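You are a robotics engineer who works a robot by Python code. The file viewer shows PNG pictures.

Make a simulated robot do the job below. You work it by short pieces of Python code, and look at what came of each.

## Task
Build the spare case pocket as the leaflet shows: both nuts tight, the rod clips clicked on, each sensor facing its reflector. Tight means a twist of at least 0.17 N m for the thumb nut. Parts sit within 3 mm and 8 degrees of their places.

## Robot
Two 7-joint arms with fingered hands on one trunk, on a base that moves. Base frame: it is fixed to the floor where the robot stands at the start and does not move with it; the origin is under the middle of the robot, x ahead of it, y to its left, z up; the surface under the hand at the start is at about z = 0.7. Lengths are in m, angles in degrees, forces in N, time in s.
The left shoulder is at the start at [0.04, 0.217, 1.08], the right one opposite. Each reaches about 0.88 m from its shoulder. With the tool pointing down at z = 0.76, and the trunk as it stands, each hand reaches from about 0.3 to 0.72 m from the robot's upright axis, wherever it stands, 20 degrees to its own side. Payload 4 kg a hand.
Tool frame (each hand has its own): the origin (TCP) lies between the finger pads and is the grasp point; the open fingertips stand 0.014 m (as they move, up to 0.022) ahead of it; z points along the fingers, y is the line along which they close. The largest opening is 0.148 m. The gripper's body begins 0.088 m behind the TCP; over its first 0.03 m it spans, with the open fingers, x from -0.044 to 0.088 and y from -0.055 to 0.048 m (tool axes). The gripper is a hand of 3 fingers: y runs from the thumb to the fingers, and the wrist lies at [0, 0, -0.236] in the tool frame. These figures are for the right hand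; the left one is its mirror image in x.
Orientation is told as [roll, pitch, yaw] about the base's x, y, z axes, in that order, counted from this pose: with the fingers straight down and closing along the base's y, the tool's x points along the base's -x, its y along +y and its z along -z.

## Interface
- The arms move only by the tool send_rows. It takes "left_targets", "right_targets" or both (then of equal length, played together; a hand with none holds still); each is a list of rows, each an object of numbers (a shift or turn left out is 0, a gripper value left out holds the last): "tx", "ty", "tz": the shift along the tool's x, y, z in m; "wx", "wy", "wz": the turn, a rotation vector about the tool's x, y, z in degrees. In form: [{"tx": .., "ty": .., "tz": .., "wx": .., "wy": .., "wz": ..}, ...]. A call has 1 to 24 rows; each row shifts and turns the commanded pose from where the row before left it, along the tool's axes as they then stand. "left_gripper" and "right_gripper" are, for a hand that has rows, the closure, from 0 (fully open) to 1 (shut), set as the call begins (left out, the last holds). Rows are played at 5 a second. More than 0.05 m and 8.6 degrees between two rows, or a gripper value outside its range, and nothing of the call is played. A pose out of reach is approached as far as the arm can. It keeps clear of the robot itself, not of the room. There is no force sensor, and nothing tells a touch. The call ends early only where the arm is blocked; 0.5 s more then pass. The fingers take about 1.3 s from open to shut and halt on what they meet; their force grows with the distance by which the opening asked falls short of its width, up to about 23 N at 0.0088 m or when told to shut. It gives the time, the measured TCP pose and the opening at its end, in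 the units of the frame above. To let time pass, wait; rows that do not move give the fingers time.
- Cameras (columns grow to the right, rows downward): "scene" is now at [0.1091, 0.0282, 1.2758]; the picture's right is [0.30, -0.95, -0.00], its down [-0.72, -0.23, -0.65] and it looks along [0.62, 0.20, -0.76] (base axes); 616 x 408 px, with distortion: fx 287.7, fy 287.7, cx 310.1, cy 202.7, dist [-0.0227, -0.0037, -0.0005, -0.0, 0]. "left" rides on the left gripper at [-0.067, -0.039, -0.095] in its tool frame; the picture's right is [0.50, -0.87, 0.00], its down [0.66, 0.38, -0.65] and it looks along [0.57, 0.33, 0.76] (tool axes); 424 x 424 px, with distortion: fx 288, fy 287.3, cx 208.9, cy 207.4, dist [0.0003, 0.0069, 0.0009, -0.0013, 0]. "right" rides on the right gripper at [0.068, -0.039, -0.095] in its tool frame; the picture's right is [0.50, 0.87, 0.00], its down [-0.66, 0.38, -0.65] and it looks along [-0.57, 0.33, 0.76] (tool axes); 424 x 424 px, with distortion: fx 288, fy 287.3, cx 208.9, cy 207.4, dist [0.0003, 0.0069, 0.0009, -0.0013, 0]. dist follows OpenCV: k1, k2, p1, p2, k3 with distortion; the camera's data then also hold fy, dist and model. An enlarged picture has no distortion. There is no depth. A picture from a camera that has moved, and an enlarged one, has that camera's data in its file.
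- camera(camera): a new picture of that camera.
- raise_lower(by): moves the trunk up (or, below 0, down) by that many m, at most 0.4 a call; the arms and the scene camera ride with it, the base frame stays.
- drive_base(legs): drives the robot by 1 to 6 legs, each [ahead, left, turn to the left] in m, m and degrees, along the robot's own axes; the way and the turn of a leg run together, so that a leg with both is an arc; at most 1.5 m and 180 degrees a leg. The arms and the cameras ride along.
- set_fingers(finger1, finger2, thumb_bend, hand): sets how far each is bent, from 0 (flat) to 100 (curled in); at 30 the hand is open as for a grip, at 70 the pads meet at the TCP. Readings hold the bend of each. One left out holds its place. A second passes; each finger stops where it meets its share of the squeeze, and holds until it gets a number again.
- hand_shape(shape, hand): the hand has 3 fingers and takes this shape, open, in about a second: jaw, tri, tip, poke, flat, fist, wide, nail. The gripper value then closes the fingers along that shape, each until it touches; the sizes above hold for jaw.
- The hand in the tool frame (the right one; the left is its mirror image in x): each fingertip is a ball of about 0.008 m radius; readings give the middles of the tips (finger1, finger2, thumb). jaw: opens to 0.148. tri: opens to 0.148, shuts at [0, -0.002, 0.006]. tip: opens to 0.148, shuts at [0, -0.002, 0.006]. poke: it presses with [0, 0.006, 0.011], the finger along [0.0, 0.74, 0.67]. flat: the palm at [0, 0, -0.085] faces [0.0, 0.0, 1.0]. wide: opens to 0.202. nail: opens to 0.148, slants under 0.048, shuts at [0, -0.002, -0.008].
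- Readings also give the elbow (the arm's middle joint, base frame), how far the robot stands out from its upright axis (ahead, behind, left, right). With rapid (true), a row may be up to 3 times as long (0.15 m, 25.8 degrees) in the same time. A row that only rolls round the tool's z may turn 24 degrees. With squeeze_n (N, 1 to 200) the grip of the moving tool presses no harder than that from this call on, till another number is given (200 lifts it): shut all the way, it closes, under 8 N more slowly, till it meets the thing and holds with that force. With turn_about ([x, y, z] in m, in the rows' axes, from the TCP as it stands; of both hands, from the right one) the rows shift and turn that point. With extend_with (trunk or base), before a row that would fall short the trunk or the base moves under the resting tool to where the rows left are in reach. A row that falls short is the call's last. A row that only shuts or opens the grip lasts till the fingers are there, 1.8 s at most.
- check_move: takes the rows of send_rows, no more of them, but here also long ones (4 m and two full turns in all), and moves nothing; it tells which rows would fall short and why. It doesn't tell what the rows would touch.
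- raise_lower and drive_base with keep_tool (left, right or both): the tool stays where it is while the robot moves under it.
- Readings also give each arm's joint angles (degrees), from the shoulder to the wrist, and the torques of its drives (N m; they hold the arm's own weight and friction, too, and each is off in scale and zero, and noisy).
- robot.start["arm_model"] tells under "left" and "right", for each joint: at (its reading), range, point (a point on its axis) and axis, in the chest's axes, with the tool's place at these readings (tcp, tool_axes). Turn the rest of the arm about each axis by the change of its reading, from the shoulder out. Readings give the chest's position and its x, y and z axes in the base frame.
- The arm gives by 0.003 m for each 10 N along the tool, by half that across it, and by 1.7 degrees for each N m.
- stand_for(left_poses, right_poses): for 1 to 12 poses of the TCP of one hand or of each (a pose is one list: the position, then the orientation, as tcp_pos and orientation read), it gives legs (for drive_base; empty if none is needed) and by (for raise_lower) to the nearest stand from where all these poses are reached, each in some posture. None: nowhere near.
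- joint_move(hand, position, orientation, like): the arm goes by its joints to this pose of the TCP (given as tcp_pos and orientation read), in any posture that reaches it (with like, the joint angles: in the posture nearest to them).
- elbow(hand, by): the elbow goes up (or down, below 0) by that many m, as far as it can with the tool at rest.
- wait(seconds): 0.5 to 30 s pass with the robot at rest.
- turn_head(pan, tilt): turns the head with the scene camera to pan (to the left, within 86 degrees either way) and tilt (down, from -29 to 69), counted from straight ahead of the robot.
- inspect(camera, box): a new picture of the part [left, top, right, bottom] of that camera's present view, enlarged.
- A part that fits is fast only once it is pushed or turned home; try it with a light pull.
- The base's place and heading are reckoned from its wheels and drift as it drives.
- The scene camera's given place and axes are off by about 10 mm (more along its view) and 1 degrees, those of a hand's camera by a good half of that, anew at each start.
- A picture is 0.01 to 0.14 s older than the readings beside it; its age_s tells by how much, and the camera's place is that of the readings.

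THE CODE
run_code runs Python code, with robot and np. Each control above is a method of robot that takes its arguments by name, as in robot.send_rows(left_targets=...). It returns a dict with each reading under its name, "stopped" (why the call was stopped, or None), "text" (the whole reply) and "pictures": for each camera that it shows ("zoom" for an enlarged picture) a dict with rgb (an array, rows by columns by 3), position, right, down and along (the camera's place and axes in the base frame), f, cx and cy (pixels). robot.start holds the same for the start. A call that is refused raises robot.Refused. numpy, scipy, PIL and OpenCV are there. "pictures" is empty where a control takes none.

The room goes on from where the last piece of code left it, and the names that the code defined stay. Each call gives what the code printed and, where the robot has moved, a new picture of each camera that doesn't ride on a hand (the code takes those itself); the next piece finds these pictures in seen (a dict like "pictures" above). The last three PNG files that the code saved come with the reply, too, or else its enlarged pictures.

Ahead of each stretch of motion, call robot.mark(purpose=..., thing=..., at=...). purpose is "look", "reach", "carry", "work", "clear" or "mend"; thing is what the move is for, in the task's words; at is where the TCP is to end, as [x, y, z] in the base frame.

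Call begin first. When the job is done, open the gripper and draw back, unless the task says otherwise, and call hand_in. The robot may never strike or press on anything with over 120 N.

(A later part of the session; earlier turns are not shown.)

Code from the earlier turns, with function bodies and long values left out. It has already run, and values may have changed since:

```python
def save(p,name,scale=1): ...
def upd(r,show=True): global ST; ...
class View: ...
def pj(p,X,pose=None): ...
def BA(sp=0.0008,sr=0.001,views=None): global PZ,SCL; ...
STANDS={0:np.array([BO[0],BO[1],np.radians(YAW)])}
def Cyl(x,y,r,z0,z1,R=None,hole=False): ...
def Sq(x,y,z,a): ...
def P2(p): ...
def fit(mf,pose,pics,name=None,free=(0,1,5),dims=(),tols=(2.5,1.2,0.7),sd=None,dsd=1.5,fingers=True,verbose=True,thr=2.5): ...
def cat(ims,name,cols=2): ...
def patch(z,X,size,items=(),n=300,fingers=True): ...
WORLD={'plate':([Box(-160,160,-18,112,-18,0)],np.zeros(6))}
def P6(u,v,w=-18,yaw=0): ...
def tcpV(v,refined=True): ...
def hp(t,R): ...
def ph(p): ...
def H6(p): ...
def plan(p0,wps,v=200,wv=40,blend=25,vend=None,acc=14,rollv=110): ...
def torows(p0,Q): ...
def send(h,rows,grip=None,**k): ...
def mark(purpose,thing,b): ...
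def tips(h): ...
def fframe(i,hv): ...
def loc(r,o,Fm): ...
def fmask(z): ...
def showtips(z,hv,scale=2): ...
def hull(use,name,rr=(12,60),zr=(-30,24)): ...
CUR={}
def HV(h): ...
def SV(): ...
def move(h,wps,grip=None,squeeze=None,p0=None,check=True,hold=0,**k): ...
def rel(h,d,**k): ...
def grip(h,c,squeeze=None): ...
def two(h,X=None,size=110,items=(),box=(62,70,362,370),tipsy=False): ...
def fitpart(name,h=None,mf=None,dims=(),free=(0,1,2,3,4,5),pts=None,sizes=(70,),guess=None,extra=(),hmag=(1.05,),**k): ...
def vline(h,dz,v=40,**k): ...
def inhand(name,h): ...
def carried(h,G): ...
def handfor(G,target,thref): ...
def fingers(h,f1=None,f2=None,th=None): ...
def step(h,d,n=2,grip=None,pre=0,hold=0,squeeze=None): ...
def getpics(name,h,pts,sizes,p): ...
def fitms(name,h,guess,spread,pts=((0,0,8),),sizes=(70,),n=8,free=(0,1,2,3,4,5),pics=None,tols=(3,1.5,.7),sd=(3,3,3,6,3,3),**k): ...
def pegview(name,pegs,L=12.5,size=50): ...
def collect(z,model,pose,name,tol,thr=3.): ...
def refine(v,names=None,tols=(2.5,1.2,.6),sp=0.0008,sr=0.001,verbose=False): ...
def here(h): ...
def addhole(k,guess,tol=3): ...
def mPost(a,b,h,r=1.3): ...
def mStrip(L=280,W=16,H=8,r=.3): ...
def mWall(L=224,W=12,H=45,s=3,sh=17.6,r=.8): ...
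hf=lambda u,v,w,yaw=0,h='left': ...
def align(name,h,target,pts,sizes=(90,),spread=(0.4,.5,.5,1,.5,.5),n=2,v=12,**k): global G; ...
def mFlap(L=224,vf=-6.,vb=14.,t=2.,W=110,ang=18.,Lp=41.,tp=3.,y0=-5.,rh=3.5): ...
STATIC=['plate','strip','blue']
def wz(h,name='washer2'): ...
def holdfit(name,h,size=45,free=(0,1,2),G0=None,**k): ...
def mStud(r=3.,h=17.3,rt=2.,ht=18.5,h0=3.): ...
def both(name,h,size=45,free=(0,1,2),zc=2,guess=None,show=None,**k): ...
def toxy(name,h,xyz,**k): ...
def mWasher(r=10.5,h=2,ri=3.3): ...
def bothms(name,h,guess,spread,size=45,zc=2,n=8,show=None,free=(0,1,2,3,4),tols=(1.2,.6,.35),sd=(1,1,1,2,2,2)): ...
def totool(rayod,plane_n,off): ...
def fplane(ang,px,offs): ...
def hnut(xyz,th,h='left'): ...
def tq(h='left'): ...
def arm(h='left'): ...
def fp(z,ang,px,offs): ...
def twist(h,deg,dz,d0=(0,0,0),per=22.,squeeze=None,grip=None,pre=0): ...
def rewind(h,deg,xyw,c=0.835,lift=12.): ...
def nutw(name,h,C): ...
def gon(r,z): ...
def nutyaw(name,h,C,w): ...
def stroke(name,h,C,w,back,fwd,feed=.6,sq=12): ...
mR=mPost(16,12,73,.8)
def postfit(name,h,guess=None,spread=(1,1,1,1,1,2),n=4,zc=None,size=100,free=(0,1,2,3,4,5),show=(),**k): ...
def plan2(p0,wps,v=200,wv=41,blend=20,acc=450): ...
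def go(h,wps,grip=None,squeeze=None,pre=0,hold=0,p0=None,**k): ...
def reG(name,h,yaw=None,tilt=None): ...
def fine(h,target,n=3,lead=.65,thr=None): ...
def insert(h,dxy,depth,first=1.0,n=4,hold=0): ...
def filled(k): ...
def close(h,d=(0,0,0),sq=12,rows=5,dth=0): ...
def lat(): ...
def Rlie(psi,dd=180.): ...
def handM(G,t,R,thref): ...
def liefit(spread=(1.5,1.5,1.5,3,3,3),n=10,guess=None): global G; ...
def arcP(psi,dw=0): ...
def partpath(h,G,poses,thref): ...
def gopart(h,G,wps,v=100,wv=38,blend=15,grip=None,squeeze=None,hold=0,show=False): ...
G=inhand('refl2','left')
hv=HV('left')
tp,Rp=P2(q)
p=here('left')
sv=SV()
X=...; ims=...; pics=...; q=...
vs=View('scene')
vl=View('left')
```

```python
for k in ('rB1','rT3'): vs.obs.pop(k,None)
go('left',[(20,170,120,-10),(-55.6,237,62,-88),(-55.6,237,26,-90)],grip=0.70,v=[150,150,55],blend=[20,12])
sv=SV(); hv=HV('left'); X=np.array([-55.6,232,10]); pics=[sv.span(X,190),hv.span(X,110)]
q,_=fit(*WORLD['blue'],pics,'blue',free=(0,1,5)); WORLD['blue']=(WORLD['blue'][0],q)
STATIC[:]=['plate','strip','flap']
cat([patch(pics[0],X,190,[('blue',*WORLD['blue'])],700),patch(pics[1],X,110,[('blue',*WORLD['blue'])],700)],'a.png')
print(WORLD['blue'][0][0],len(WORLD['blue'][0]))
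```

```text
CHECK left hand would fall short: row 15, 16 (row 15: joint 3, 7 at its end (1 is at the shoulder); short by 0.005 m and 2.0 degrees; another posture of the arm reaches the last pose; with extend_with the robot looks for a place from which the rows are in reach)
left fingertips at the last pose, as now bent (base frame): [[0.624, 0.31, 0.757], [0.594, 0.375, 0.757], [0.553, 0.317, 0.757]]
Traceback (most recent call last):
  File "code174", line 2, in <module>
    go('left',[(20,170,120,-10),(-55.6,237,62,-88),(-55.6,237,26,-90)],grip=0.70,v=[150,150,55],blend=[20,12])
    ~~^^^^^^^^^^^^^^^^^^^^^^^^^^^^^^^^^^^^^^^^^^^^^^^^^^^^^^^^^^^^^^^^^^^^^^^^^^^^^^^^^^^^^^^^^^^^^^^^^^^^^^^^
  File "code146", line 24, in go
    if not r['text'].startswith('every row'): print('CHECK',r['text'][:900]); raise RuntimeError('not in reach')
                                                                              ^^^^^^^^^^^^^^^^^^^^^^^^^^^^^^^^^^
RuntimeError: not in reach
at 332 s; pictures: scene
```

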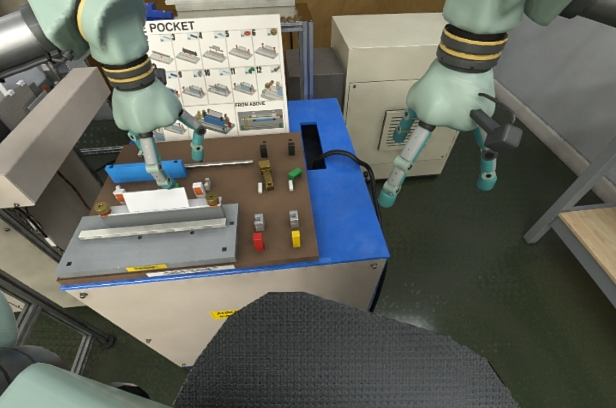

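```python
p=here('left')
for th in (-88,-87,-86,-85,-84,-83):
    Q=plan2(p,[(20,170,120,-10),(-55.6,237,62,th+2),(-55.6,237,26,th)],v=[150,150,55],blend=[20,12])
    print(th,robot.check_move(left_targets=torows(p,Q))['text'][:130])
```

```text
-88 left hand would fall short: row 15 (row 15: joint 7 at its end (1 is at the shoulder); short by 0.004 m and 2.0 degrees; another p
-87 left hand would fall short: row 16 (row 16: joint 3, 7 at its end (1 is at the shoulder); short by 0.009 m and 1.0 degrees; anothe
-86 every row is in reach
left fingertips at the last pose, as now bent (base frame): [[0.626, 0.312, 0.757], [0.591, 0.376, 0.757], [
-85 every row is in reach
left fingertips at the last pose, as now bent (base frame): [[0.626, 0.313, 0.757], [0.59, 0.375, 0.757], [0
-84 every row is in reach
left fingertips at the last pose, as now bent (base frame): [[0.626, 0.314, 0.757], [0.589, 0.376, 0.757], [
-83 every row is in reach
left fingertips at the last pose, as now bent (base frame): [[0.626, 0.314, 0.757], [0.589, 0.376, 0.757], [
at 332 s; pictures: scene
```

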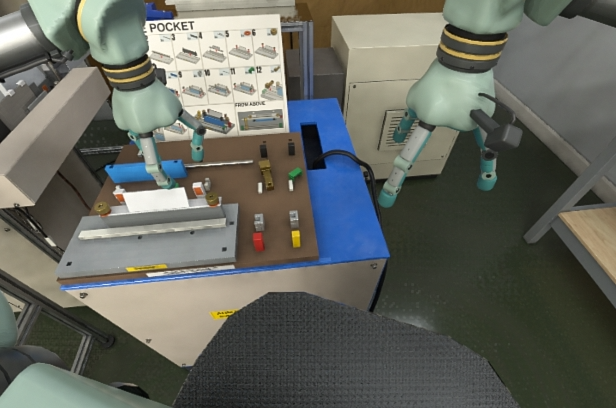

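```python
go('left',[(20,170,120,-10),(-55.6,237,62,-83),(-55.6,237,26,-85)],grip=0.69,v=[150,150,55],blend=[20,12])
sv=SV(); hv=HV('left'); X=np.array([-55.6,232,10]); pics=[sv.span(X,190),hv.span(X,110)]
q,_=fit(*WORLD['blue'],pics,'blue',free=(0,1,5)); WORLD['blue']=(WORLD['blue'][0],q)
STATIC[:]=['plate','strip','flap']
cat([patch(pics[0],X,190,[('blue',*WORLD['blue'])],700),patch(pics[1],X,110,[('blue',*WORLD['blue'])],700)],'a.png')
print(WORLD['blue'][0][0],len(WORLD['blue'][0]))
```

```text
left 17 rows, at [-55.34 236.48  26.83  -0.01   0.11 -84.81] err [ 0.26 -0.52  0.83 -0.01  0.11  0.19] width 46.9 t 336.2 j [117.4, 67.6, -130.5, 78.8, -104.7, 92.5, -171.6] elbow [-169.  -19.  319.] tq [12.0, -7.16, 7.51, -1.27, -0.02, -0.02, -0.01] None
blue pose [-55.69 232.42 -17.86   0.26   0.    -0.  ]  sd [0.04 0.03 0.03] n 438 med 0.10
{'k': 'b', 'lo': array([-84.9516,  -5.9106,   0.    ]), 'hi': array([84.9516,  5.9106, 44.854 ]), 'R': array([[1., 0., 0.],
       [0., 1., 0.],
       [0., 0., 1.]]), 't': array([0., 0., 0.])} 3
at 336 s; pictures: scene, a.png
```

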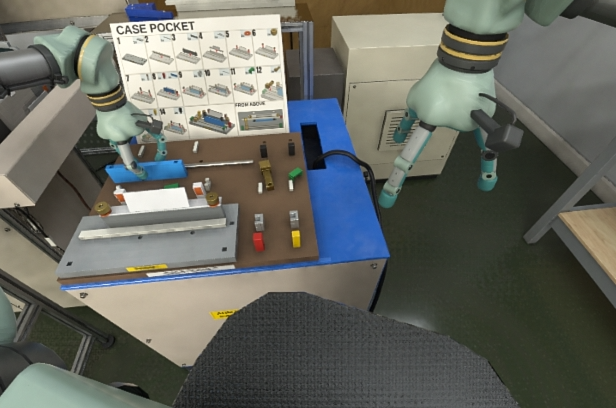

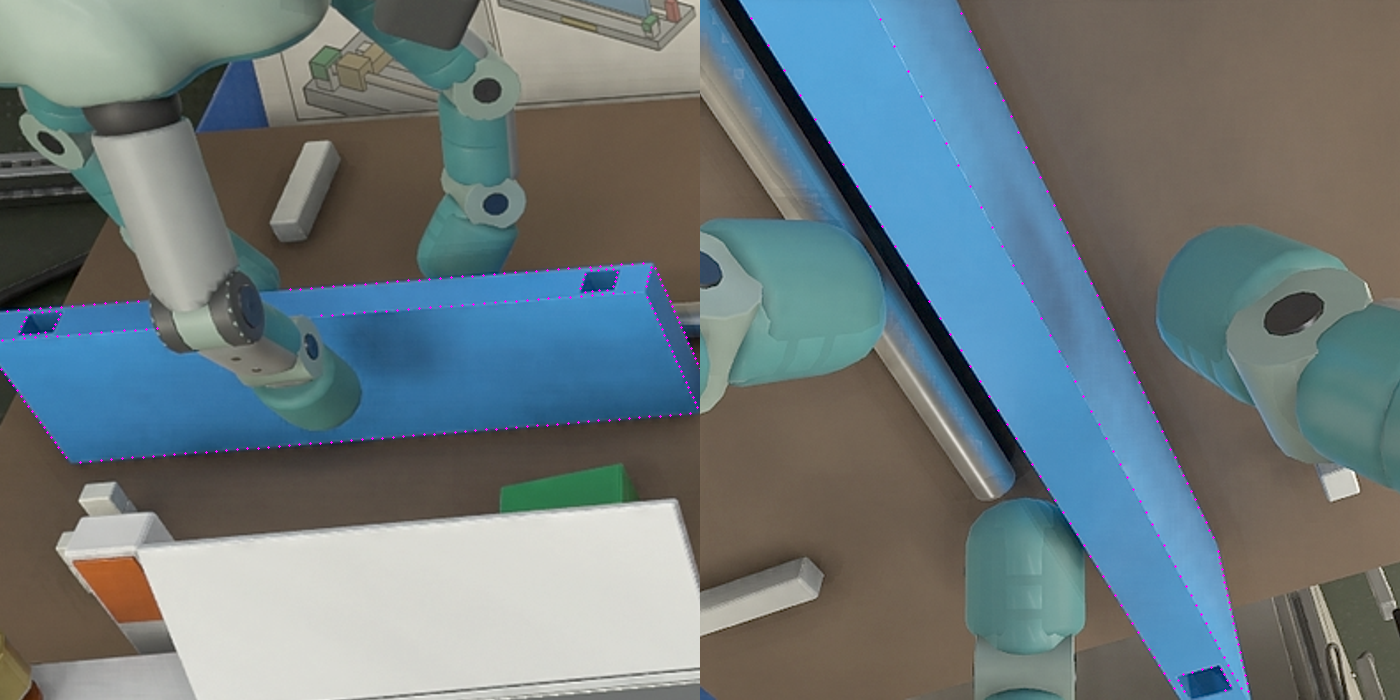

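```python
p=close('left',(0,.3,-1.0),15,rows=6)
def wallfit(guess=None,spread=(1,1,1,1,1,1),n=4,show=()):
    m,p=WORLD['blue']; p=np.array(p if guess is None else guess,float); t,R=P2(p); sv=SV(); hv=HV('left')
    pics=[sv.span(t+R@[0,0,18],190),hv.span(t+R@[0,0,25],110)]
    for X in (t+R@[55,0,20],t+R@[-55,0,20]):
        u,v=pj(hv.full,X)[0]
        if 20<u<404 and 20<v<404: pics.append(hv.span(X,90))
    q,_=fitms('blue','left',p,np.array(spread,float),pics=pics,n=n,tols=(2,1,.5),sd=(2,2,2,3,3,3))
    cat([patch(pics[0],t+R@[0,0,18],190,[(k,*WORLD[k]) for k in ['blue',*show]],700),patch(pics[1],t+R@[0,0,25],110,[('blue',*WORLD['blue'])],700)],'a.png'); return q
q=wallfit(); G=inhand('blue','left'); print(G)
th_,Rh_=tcpV(HV('left')); tp,Rp=P2(q); print(np.round((tips('left')@Rh_.T+th_-tp)@Rp,1))
```

```text
closed at [-55.04 236.78  26.94  -0.01   0.05 -84.71] width 10.8 tips [[-5.9, 3.8, 4.5], [5.7, 5.2, 5.6], [-0.1, -19.2, 6.3]] t 339.4
scores [833, 718, 697, 664]
blue pose [-55.72 232.06 -16.95   1.75   0.18   0.49]  sd [0.08 0.04 0.08 0.07 0.05 0.03] n 439 med 0.14
(array([ 1.0751, -4.6298, 43.8891]), array([[-0.9965, -0.0835,  0.0004],
       [-0.0835,  0.996 , -0.0309],
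       [ 0.0021, -0.0308, -0.9995]]))
[[  6.2  10.2  39.1]
 [ -5.5  10.6  38. ]
 [  2.3 -13.3  38. ]]
at 339 s; pictures: scene, a.png
```

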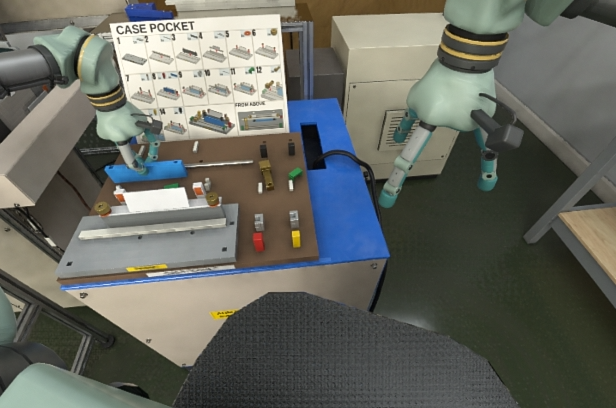

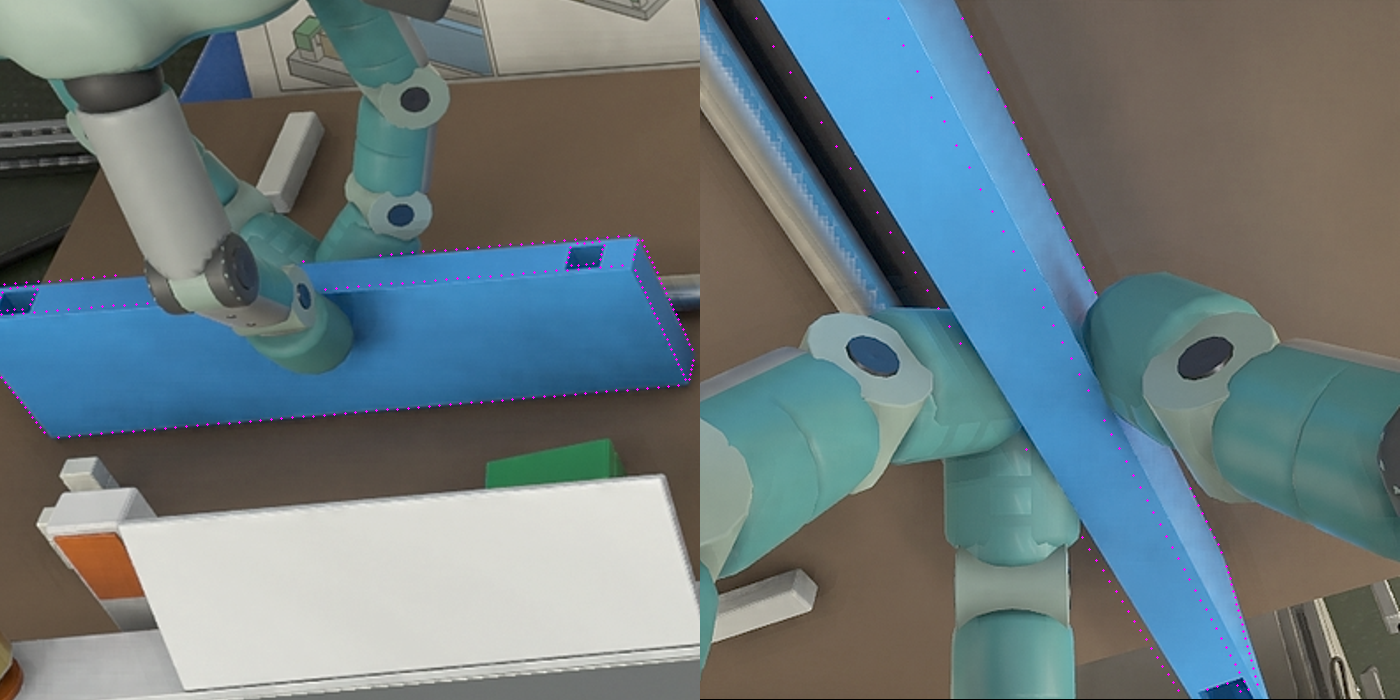

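```python
q=wallfit(guess=[-55.7,232.1,-17.5,4,0,.4],spread=(.5,.7,.7,1,.3,.4),n=8); G=inhand('blue','left'); print(G[0])
p=here('left'); dv=np.sin(np.radians(q[3]))*38; print(dv)
mark('carry','blue wall',(25,51,45))
go('left',[p+[0,dv*.9,3,0,0,0],p+[0,dv*.9,24,0,0,0]],v=[15,40],blend=2)
q=wallfit(guess=np.r_[carried('left',G)[:3],1,0,2],spread=(1,2,1,2,1,2.5),n=20); G=inhand('blue','left'); print(G[0])
th_,Rh_=tcpV(HV('left')); tp,Rp=P2(q); print(np.round((tips('left')@Rh_.T+th_-tp)@Rp,1))
```

```text
scores [1600, 1600, 1599, 1592, 1591, 1591, 1590, 1587]
blue pose [-55.32 232.02 -16.61   3.78   0.07   0.45]  sd [0.06 0.04 0.06 0.05 0.04 0.02] n 601 med 0.07
[ 0.6787 -4.7074 43.5463]
2.50751828317558
CHECK left hand would fall short: row 4 (row 4: joint 3, 7 at its end (1 is at the shoulder); short by 0.006 m and 0.0 degrees; another posture of the arm reaches the last pose; with extend_with the robot looks for a place from which the rows are in reach)
left fingertips at the last pose, as now bent (base frame): [[0.599, 0.332, 0.781], [0.594, 0.342, 0.78], [0.576, 0.325, 0.78]]
Traceback (most recent call last):
  File "code178", line 4, in <module>
    go('left',[p+[0,dv*.9,3,0,0,0],p+[0,dv*.9,24,0,0,0]],v=[15,40],blend=2)
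    ~~^^^^^^^^^^^^^^^^^^^^^^^^^^^^^^^^^^^^^^^^^^^^^^^^^^^^^^^^^^^^^^^^^^^^^
  File "code146", line 24, in go
    if not r['text'].startswith('every row'): print('CHECK',r['text'][:900]); raise RuntimeError('not in reach')
                                                                              ^^^^^^^^^^^^^^^^^^^^^^^^^^^^^^^^^^
RuntimeError: not in reach
at 339 s; pictures: scene, a.png
```

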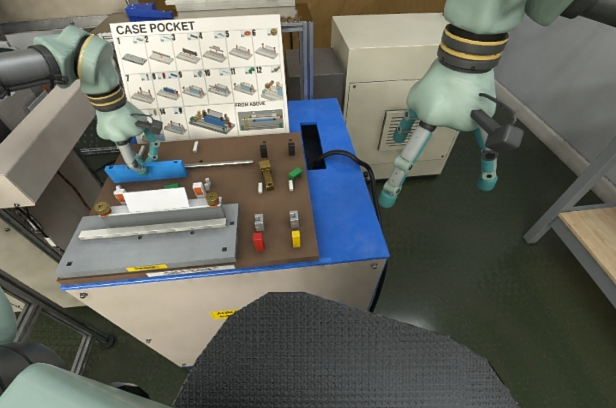

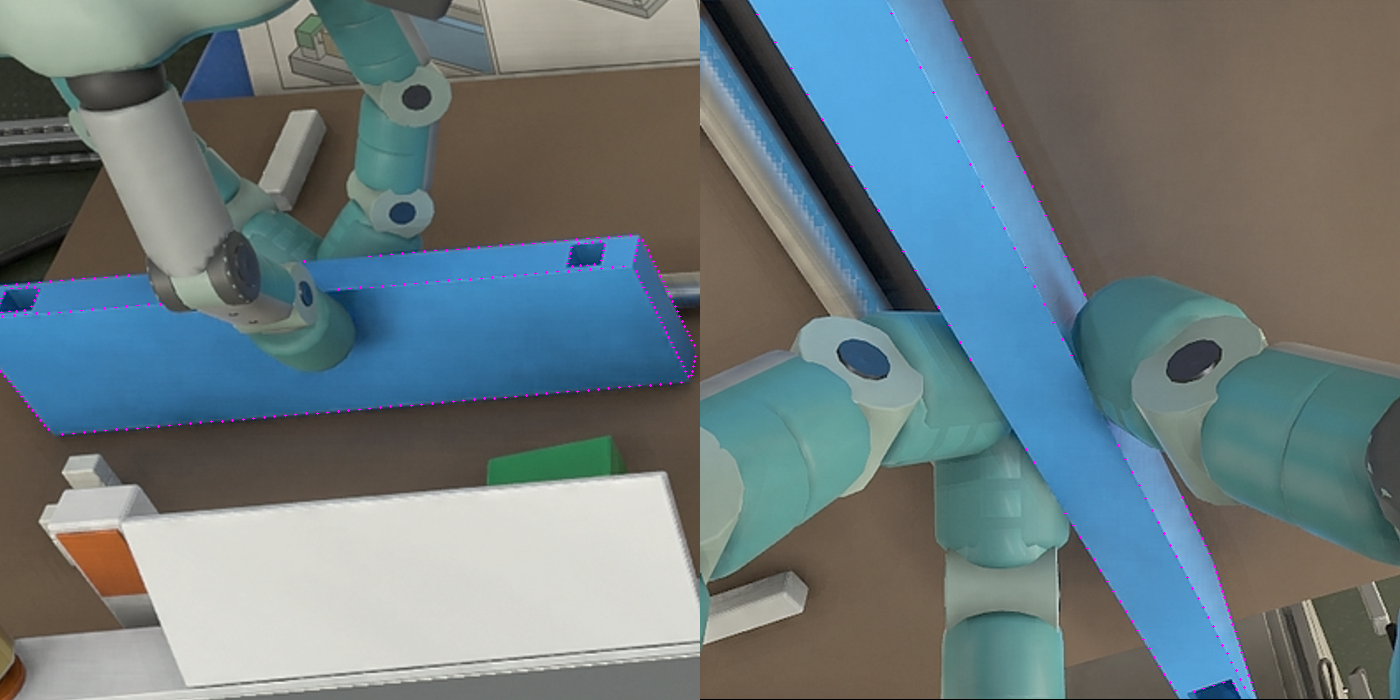

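```python
p=here('left')
for a1,a2 in ((0,2),(.5,3),(1,3),(1.5,4),(2,5)):
    Q=plan2(p,[p+[0,2.2,3,0,0,0],p+[0,2.2,14,0,0,a1],p+[3,1,28,0,0,a2]],v=[15,35,45],blend=[2,4])
    print(a1,a2,len(Q),robot.check_move(left_targets=torows(p,Q))['text'][:130])
```

```text
0 2 5 every row is in reach
left fingertips at the last pose, as now bent (base frame): [[0.599, 0.329, 0.785], [0.594, 0.338, 0.784], [
0.5 3 5 every row is in reach
left fingertips at the last pose, as now bent (base frame): [[0.599, 0.329, 0.785], [0.594, 0.339, 0.784], [
1 3 5 every row is in reach
left fingertips at the last pose, as now bent (base frame): [[0.599, 0.329, 0.785], [0.594, 0.339, 0.784], [
1.5 4 5 every row is in reach
left fingertips at the last pose, as now bent (base frame): [[0.599, 0.329, 0.785], [0.594, 0.338, 0.784], [
2 5 5 every row is in reach
left fingertips at the last pose, as now bent (base frame): [[0.599, 0.329, 0.785], [0.593, 0.339, 0.784], [
at 339 s; pictures: scene
```

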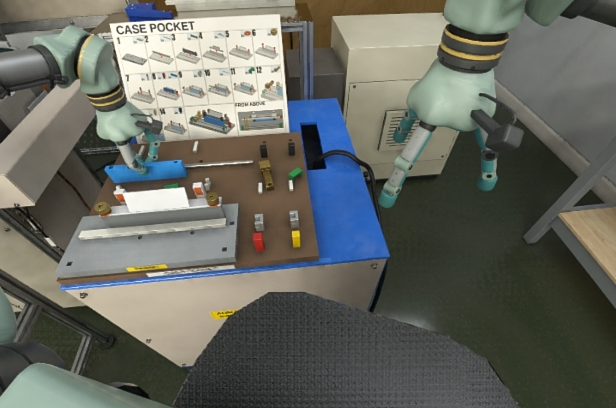

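```python
go('left',[p+[0,2.2,3,0,0,0],p+[0,2.2,14,0,0,.5],p+[3,1,28,0,0,3]],v=[15,35,45],blend=[2,4])
q=wallfit(guess=np.r_[carried('left',G)[:3],1,0,5],spread=(1,2,1,2,1,3),n=24); G=inhand('blue','left'); print(G[0])
th_,Rh_=tcpV(HV('left')); tp,Rp=P2(q); print(np.round((tips('left')@Rh_.T+th_-tp)@Rp,1))
```

```text
left 5 rows, at [-53.6  237.31  54.2   -0.19  -0.07 -82.03] err [-1.55 -0.47 -0.74 -0.17 -0.11 -0.31] width 10.7 t 341.1 j [122.6, 66.4, -133.6, 78.2, -103.8, 95.6, -170.7] elbow [-165.  -20.  334.] tq [12.92, -8.85, 6.82, -1.47, 0.04, 0.11, -0.05] None
scores [1557, 1557, 1556, 1556, 1555, 1555, 1554, 1041, 950, 881, 857, 851, 786, 758, 752, 751, 679, 672, 661, 613, 600, 474, 468, 460]
blue pose [-52.21 231.98  12.     3.33  -0.21   3.68]  sd [0.06 0.04 0.06 0.05 0.04 0.02] n 624 med 0.07
[-0.6023 -5.334  42.2163]
[[  4.8  11.8  37. ]
 [ -6.8  12.3  36. ]
 [  1.2 -10.9  37.3]]
at 341 s; pictures: scene, a.png
```

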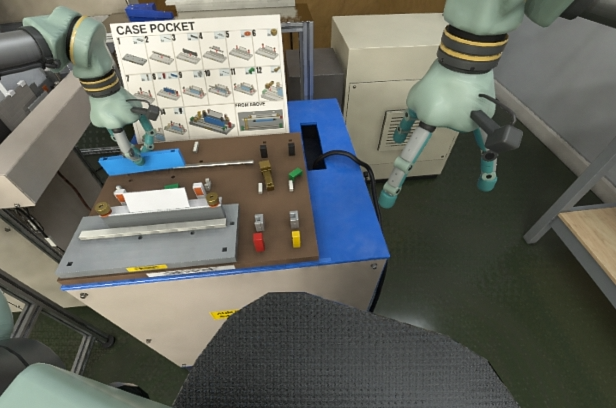

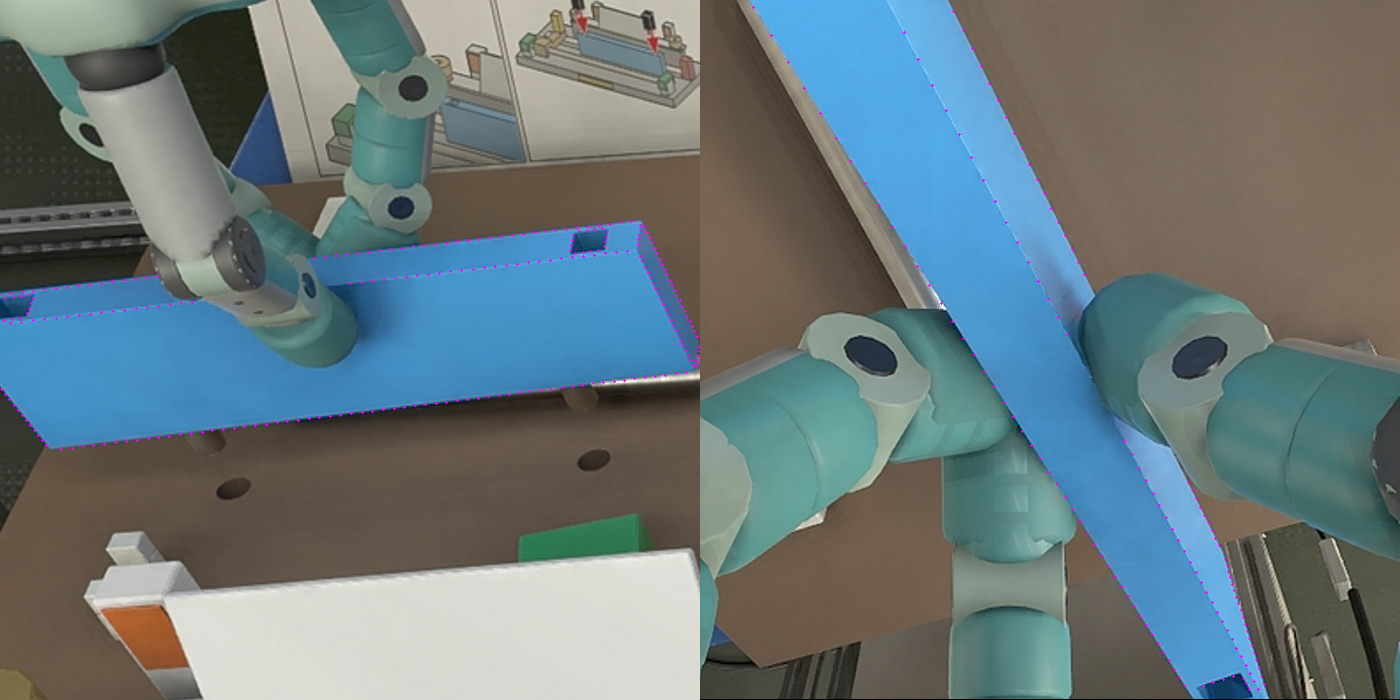

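```python
wps=[[-42,226,70,3.3,0,6],[-5,165,112,3.3,0,3],[25,36,112,4,0,0],[25,38,45,4,0,0],[25,42,18,4,0,0]]
gopart('left',G,wps,v=[90,150,160,110,45],blend=[20,25,22,10]); print(tips('left'))
q=wallfit(guess=carried('left',G),spread=(1,1.5,1,1.5,1,1.5),n=10,show=['flap']); print(carried('left',G)); G=inhand('blue','left'); print(G[0])
save(HV('left').full,'b.png',2)
```

```text
left 17 rows, at [ 24.69  47.06  60.67   0.75   0.56 -85.55] err [0.42 0.15 0.41 0.25 0.18 0.14] width 10.7 t 344.9 j [127.2, 81.4, -123.0, 130.1, -119.8, 109.2, -139.0] elbow [-226.  -77.  297.] tq [7.84, -8.96, 7.03, -0.48, 0.01, 0.0, 0.01] None
[[ -5.9   3.8   4.5]
 [  5.7   5.2   5.6]
 [ -0.6 -18.5   5.6]]
scores [1668, 1667, 1666, 1666, 1666, 1666, 1665, 973, 939, 910]
blue pose [25.07 42.28 17.95  3.92  0.18  0.59]  sd [0.06 0.04 0.08 0.05 0.05 0.02] n 609 med 0.04
[25.2923 42.3404 18.3837  4.2547  0.1923  0.135 ]
[-0.3846 -5.3825 42.6481]
at 345 s; pictures: scene, a.png, b.png
```

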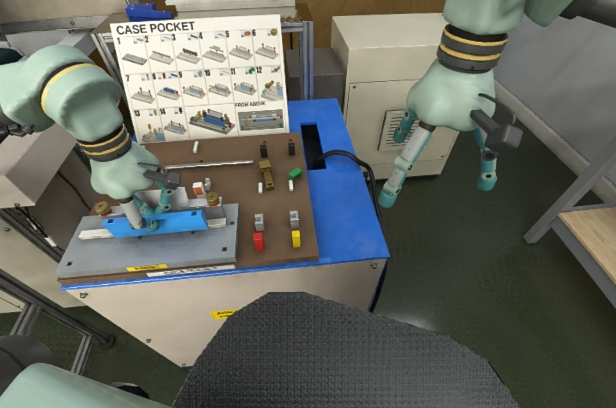

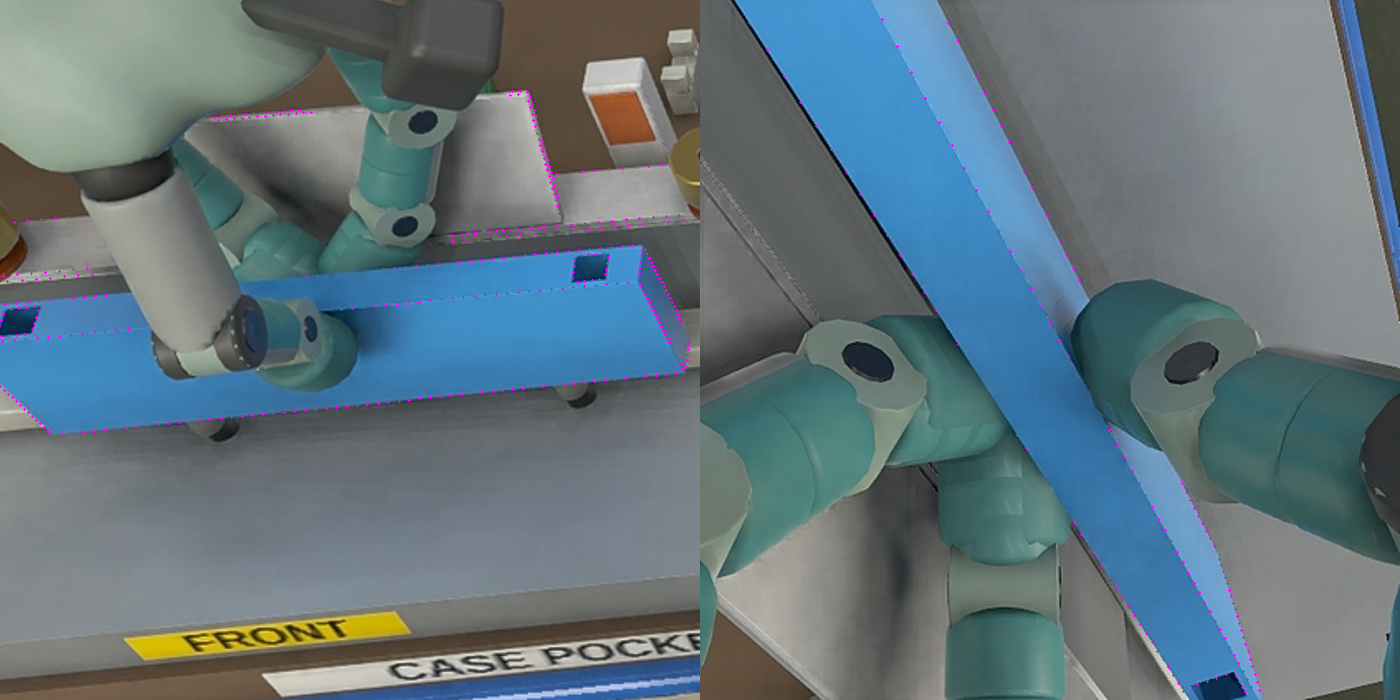

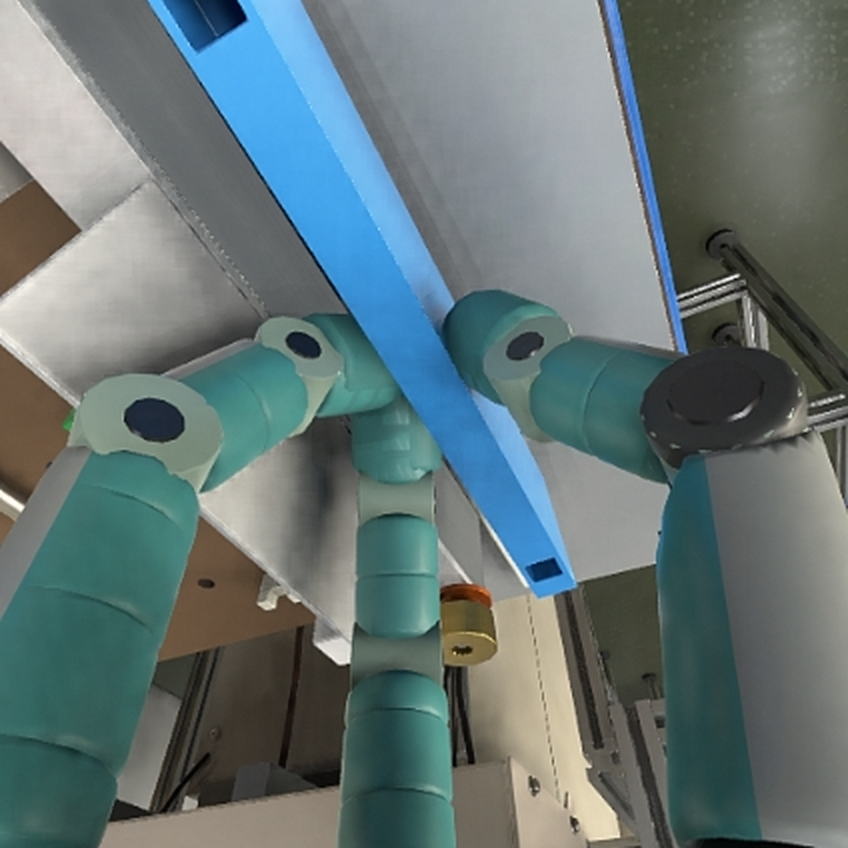

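```python
def flapfit():
    sv=SV(); pics=[sv.span(np.array([25,75,60]),230)]; m,p=WORLD['flap']
    q,_=fit(m,p,pics,'flap',free=(1,3,5),tols=(3,1.5,.7,.4),verbose=False); t,R=P2(q); t0,R0=P2(p); print('flap',np.round(q,2),'blade top shift',np.round((t+R@[0,9,40])-(t0+R0@[0,9,40]),1)); return q
STATIC[:]=['plate','strip']
flapfit()
fine('left',[25,44.45,13.4,5,0,0])
q=wallfit(guess=carried('left',G),spread=(.5,.5,.5,.5,.3,.4),n=4,show=['flap']); print(carried('left',G)); G=inhand('blue','left'); flapfit()
def pegs(name,off,L=12):
    t,R=P2(WORLD[name][1]); return np.array([t+R@[o,0,-L] for o in off])
print(pegs('blue',(-50,50)))
sv=SV(); t,R=P2(q); mp=[Cyl(-50,0,4,-12,0),Cyl(50,0,4,-12,0)]
cat([patch(sv.span(X,45),X,36,[('blue',*WORLD['blue']),('pg',mp,q)],600) for X in (np.array([-25,45.5,5]),np.array([75,45.5,5]))],'b.png')
```

```text
flap [25.99 74.71 45.48 -0.3   0.19  0.45] blade top shift [ 0.   0.1 -0. ]
fine [-0.13  1.37 -4.47  1.09 -0.14 -0.59] err [ 1.13  0.5  -0.11  0.02 -0.11 -0.01] chest [0.125, -0.212, 0.998] tq [8.64, -8.27, 6.94, -0.74, -0.1, 0.14, -0.08]
scores [1619, 1618, 1617, 1617]
blue pose [24.92 45.19 12.11  4.86  0.24  0.08]  sd [0.07 0.04 0.08 0.05 0.05 0.02] n 607 med 0.06
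[26.2107 44.96   13.2884  5.0164 -0.1097 -0.0115]
flap [25.99 74.67 45.48  0.82  0.19  0.5 ] blade top shift [-0.  -0.7  0.1]
[[-25.1306  46.1344   0.3607]
 [ 74.8685  46.2856  -0.0508]]
at 347 s; pictures: scene, a.png, b.png
```

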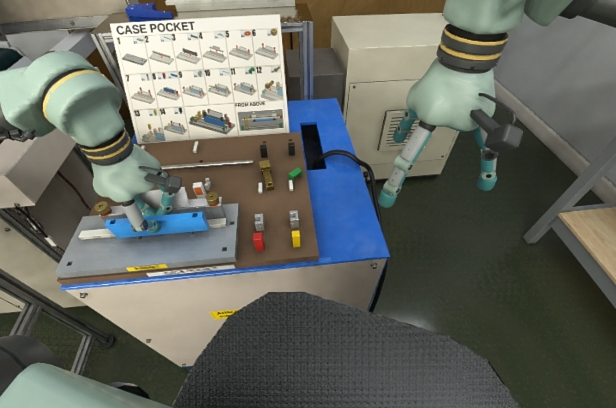

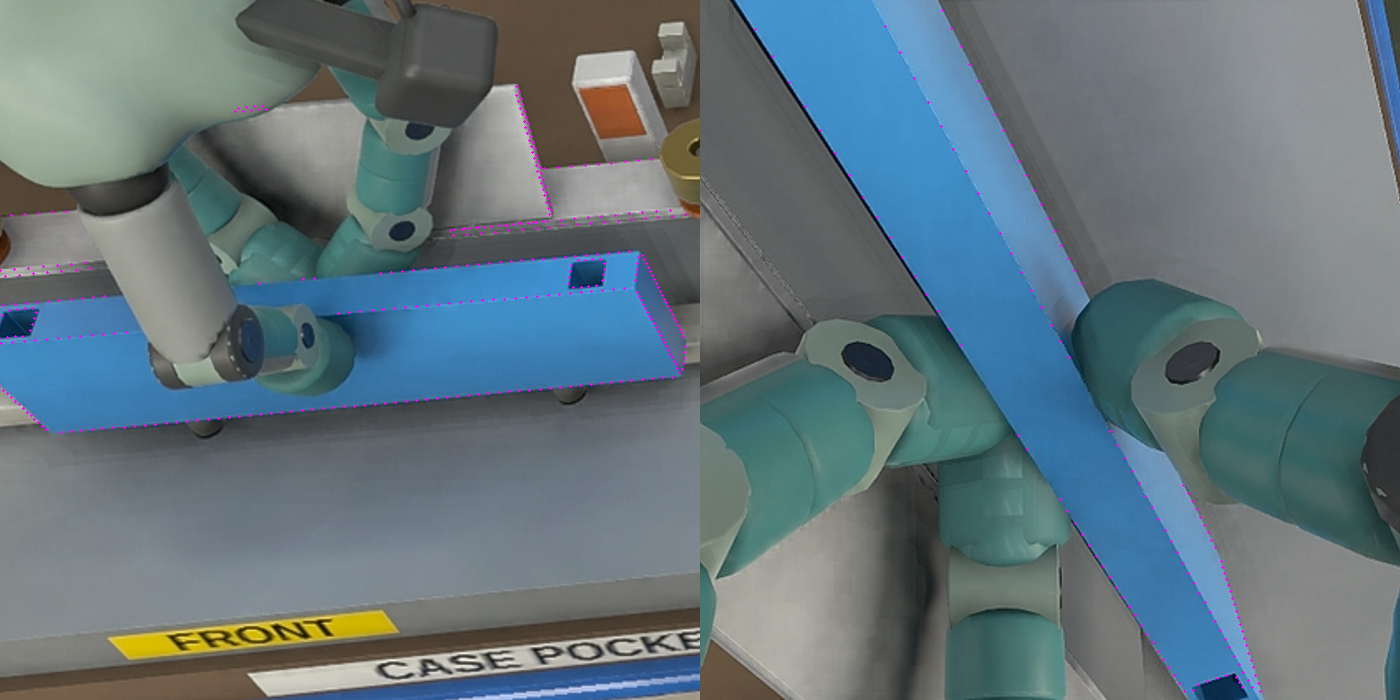

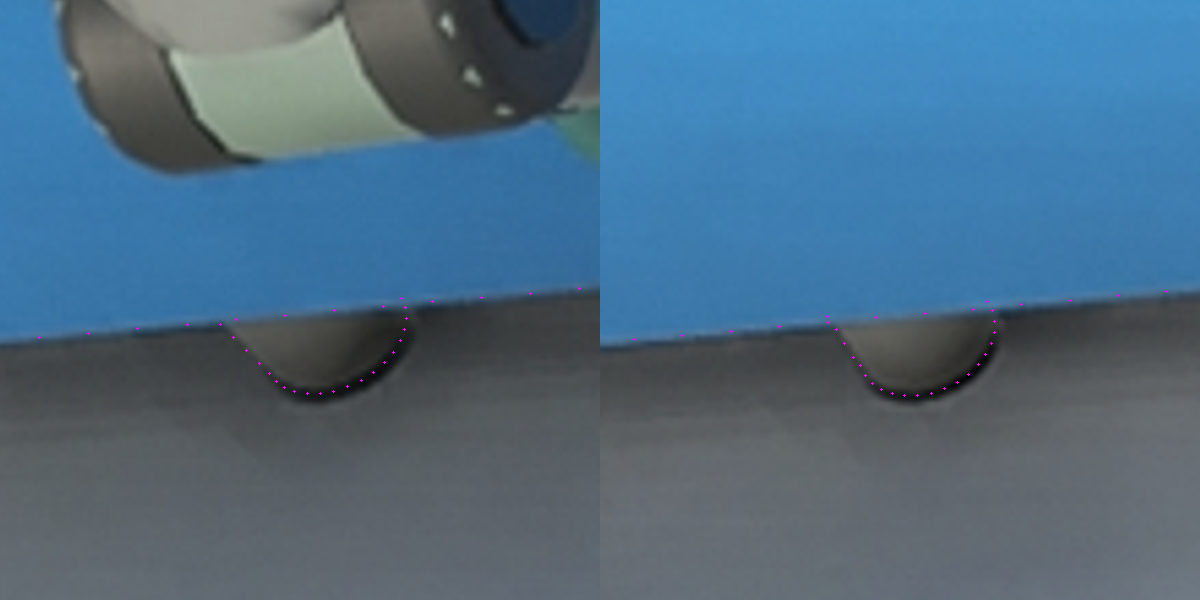

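```python
mark('work','blue wall',(25,48,50))
STATIC[:]=['plate','strip','flap']; del CUR['left']; print(here('left')); STATIC[:]=['plate','strip']
insert('left',(-.1,-.25),5.5,first=.6,n=2)
q=wallfit(guess=WORLD['blue'][1]+[0,0,-5,0,0,0],spread=(.5,.5,1.5,.7,.5,.4),n=8,show=['flap']); print(carried('left',G)); flapfit(); print(pegs('blue',(-50,50)))
sv=SV(); cat([patch(sv.span(X,45),X,36,[('blue',*WORLD['blue']),('pg',mp,q)],600) for X in (np.array([-25,45.5,5]),np.array([75,45.5,5]))],'b.png')
```

```text
[ 24.958   48.6523  55.2319   1.8668   0.3526 -86.2014]
insert moved [-0.1  -0.51 -5.48 -0.01  0.03  0.01] of (-0.1, -0.25) 5.5 tips [[-5.9, 3.8, 4.5], [5.7, 5.2, 5.6], [-0.6, -18.5, 5.6]] chest [0.125, -0.212, 0.998] tq [7.5, -8.94, 6.82, -0.34, 0.03, 0.05, 0.02] None
scores [1704, 1704, 1704, 1703, 1702, 1701, 1701, 869]
blue pose [25.62 44.43  7.28  5.54  0.12 -0.02]  sd [0.07 0.04 0.08 0.05 0.05 0.02] n 636 med 0.04
[24.0207 44.4146  5.7762  4.8616  0.3219  0.0411]
flap [25.99 74.52 45.48  0.28  0.19  0.47] blade top shift [-0.  -0.4  0.1]
[[-24.4007  45.5973  -4.5524]
 [ 75.5991  45.571   -4.7688]]
at 348 s; pictures: scene, a.png, b.png
```

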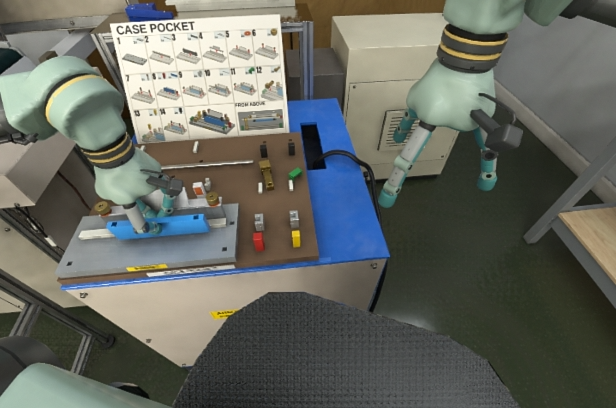

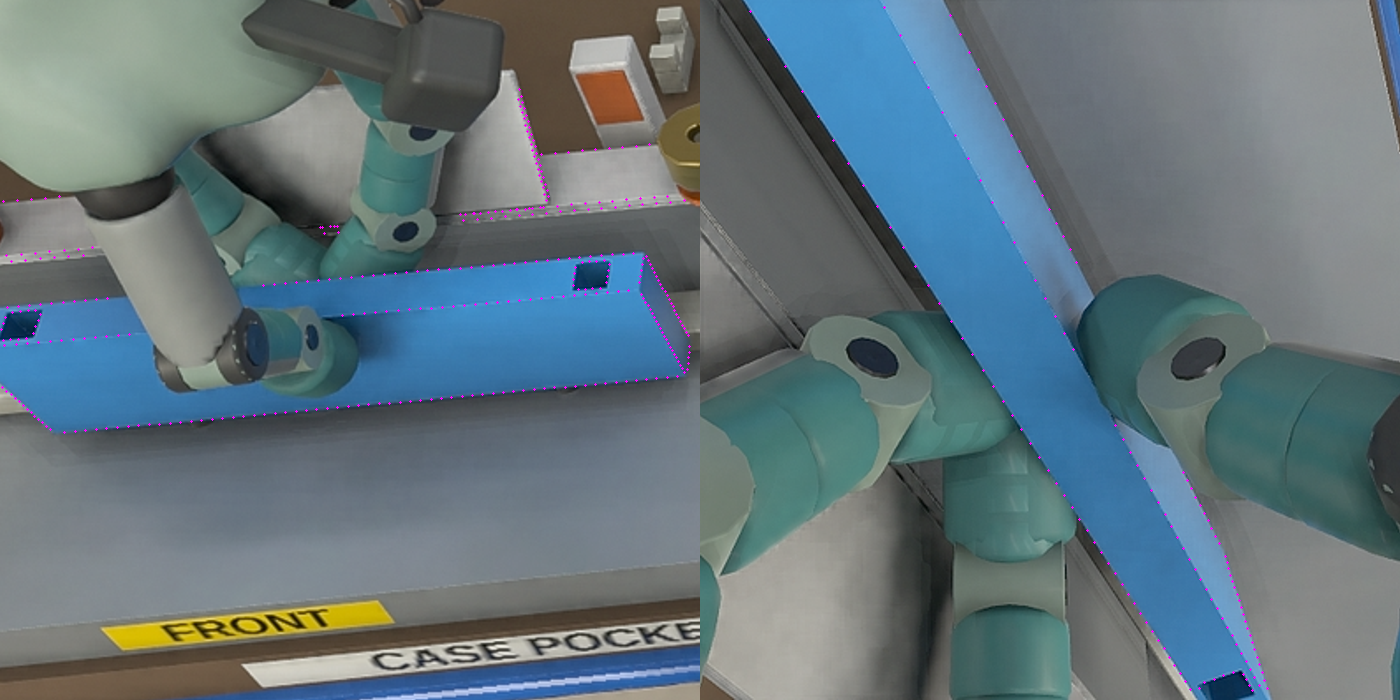

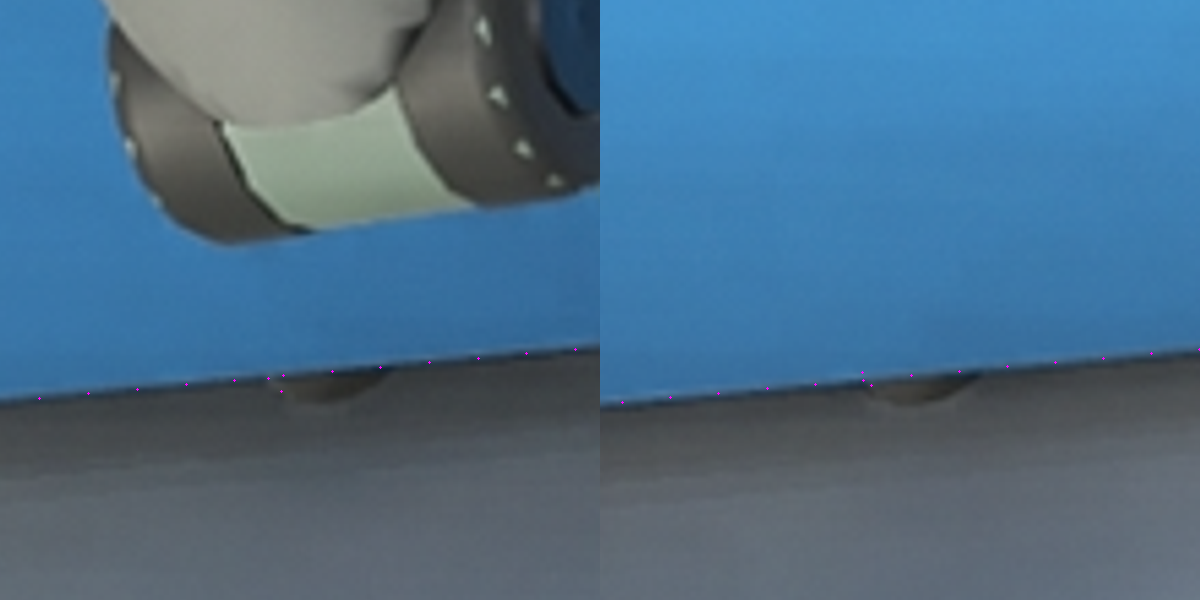

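```python
step('left',(0,.9,-2.5),n=2); flapfit()
fingers('left',th=58); flapfit()
q=wallfit(guess=[25,45.5,1.5,1,0,0],spread=(.5,.5,2.5,2.5,.5,.4),n=14,show=['flap']); print(pegs('blue',(-50,50)))
```

```text
left step [ 0.   0.9 -2.5  0.   0.   0. ] at [ 25.35  48.76  47.59   1.87   0.18 -86.2 ] moved [ 0.49  0.61 -2.17  0.01 -0.2  -0.  ] width 10.7 t 348.3
flap [25.99 74.97 45.48 -1.98  0.19  0.52] blade top shift [-0.   1.6 -0.3]
left fingers at [ 25.49  52.38  47.46   2.3    0.21 -86.16] tips [[-6.2, -1.8, 4.2], [5.0, 0.5, 5.6], [-0.6, -31.7, 5.5]] [72.0, 72.0, 57.0] t 349.5
flap [25.99 74.76 45.48  1.24  0.19  0.15] blade top shift [ 0.  -0.9  0.2]
scores [794, 792, 676, 663, 657, 656, 655, 654, 575, 545, 394, 353, 276, 271]
blue pose [24.47 45.    3.84  4.67  0.07  0.15]  sd [0.09 0.05 0.11 0.08 0.06 0.04] n 359 med 0.11
[[-25.5428  45.8401  -8.0721]
 [ 74.4567  46.1102  -8.1719]]
at 350 s; pictures: scene, a.png
```

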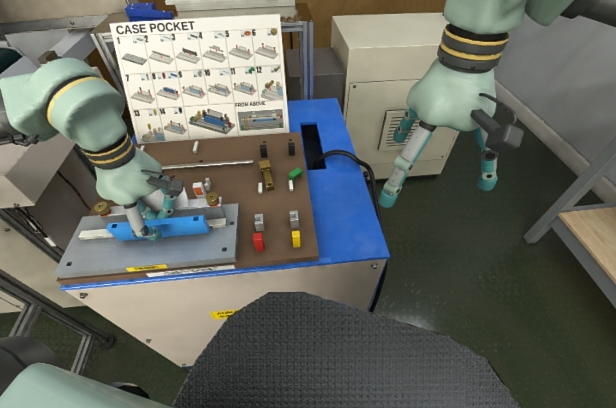

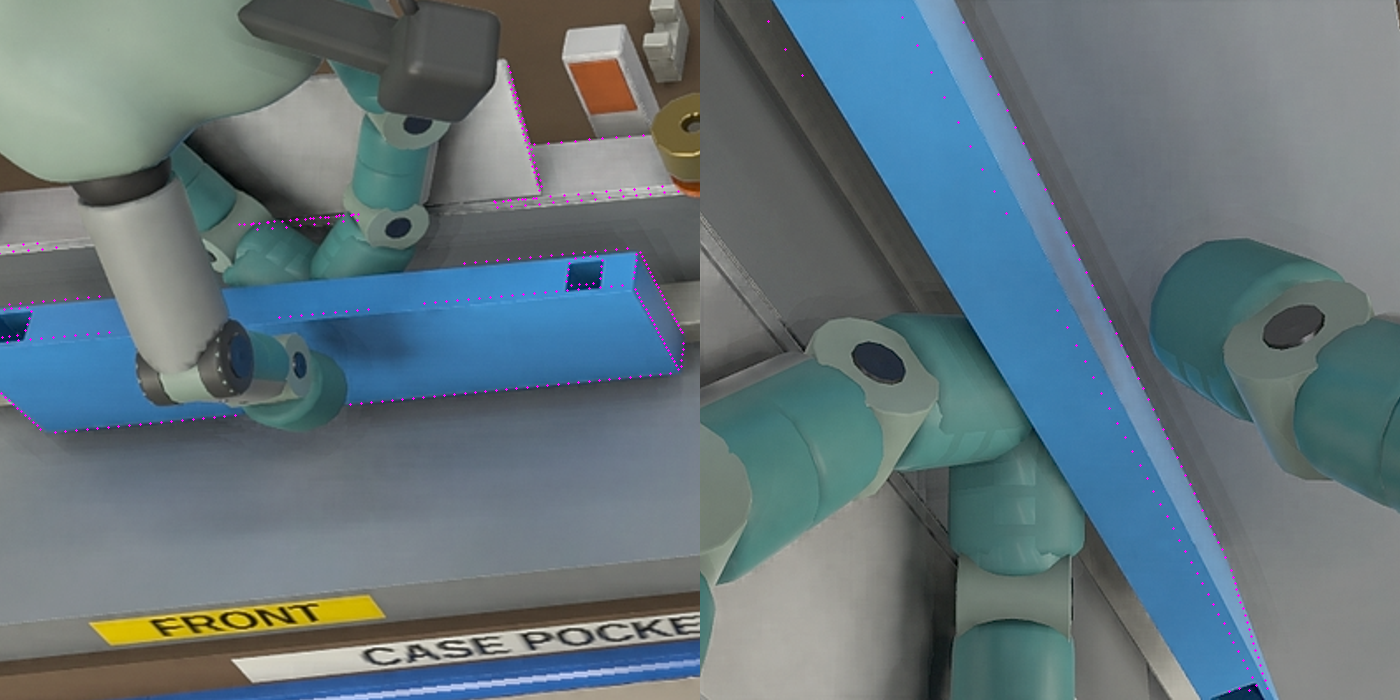

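```python
mark('clear','blue wall',(25,47,72))
fingers('left',f1=68.5,f2=68.5); flapfit()
q=wallfit(guess=[25,45.5,2,3,0,0],spread=(.5,.5,2.5,2.5,.5,.4),n=14,show=['flap']); print(pegs('blue',(-50,50)))
```

```text
left fingers at [ 25.66  49.46  47.79   1.91   0.32 -86.21] tips [[-9.5, 4.4, 6.5], [10.6, 6.4, 5.5], [-0.6, -31.7, 5.5]] [69.0, 68.0, 57.0] t 350.9
flap [25.99 75.24 45.48 -0.05  0.19  0.51] blade top shift [-0.   0.5  0. ]
scores [1788, 1788, 1787, 1786, 1786, 1786, 1786, 872, 865, 862, 860, 848, 460, 350]
blue pose [24.83 45.13  4.05  5.85 -0.04  0.06]  sd [0.07 0.04 0.08 0.05 0.05 0.02] n 683 med 0.06
[[-25.1629  46.2971  -7.9321]
 [ 74.837   46.4048  -7.8437]]
at 351 s; pictures: scene, a.png
```

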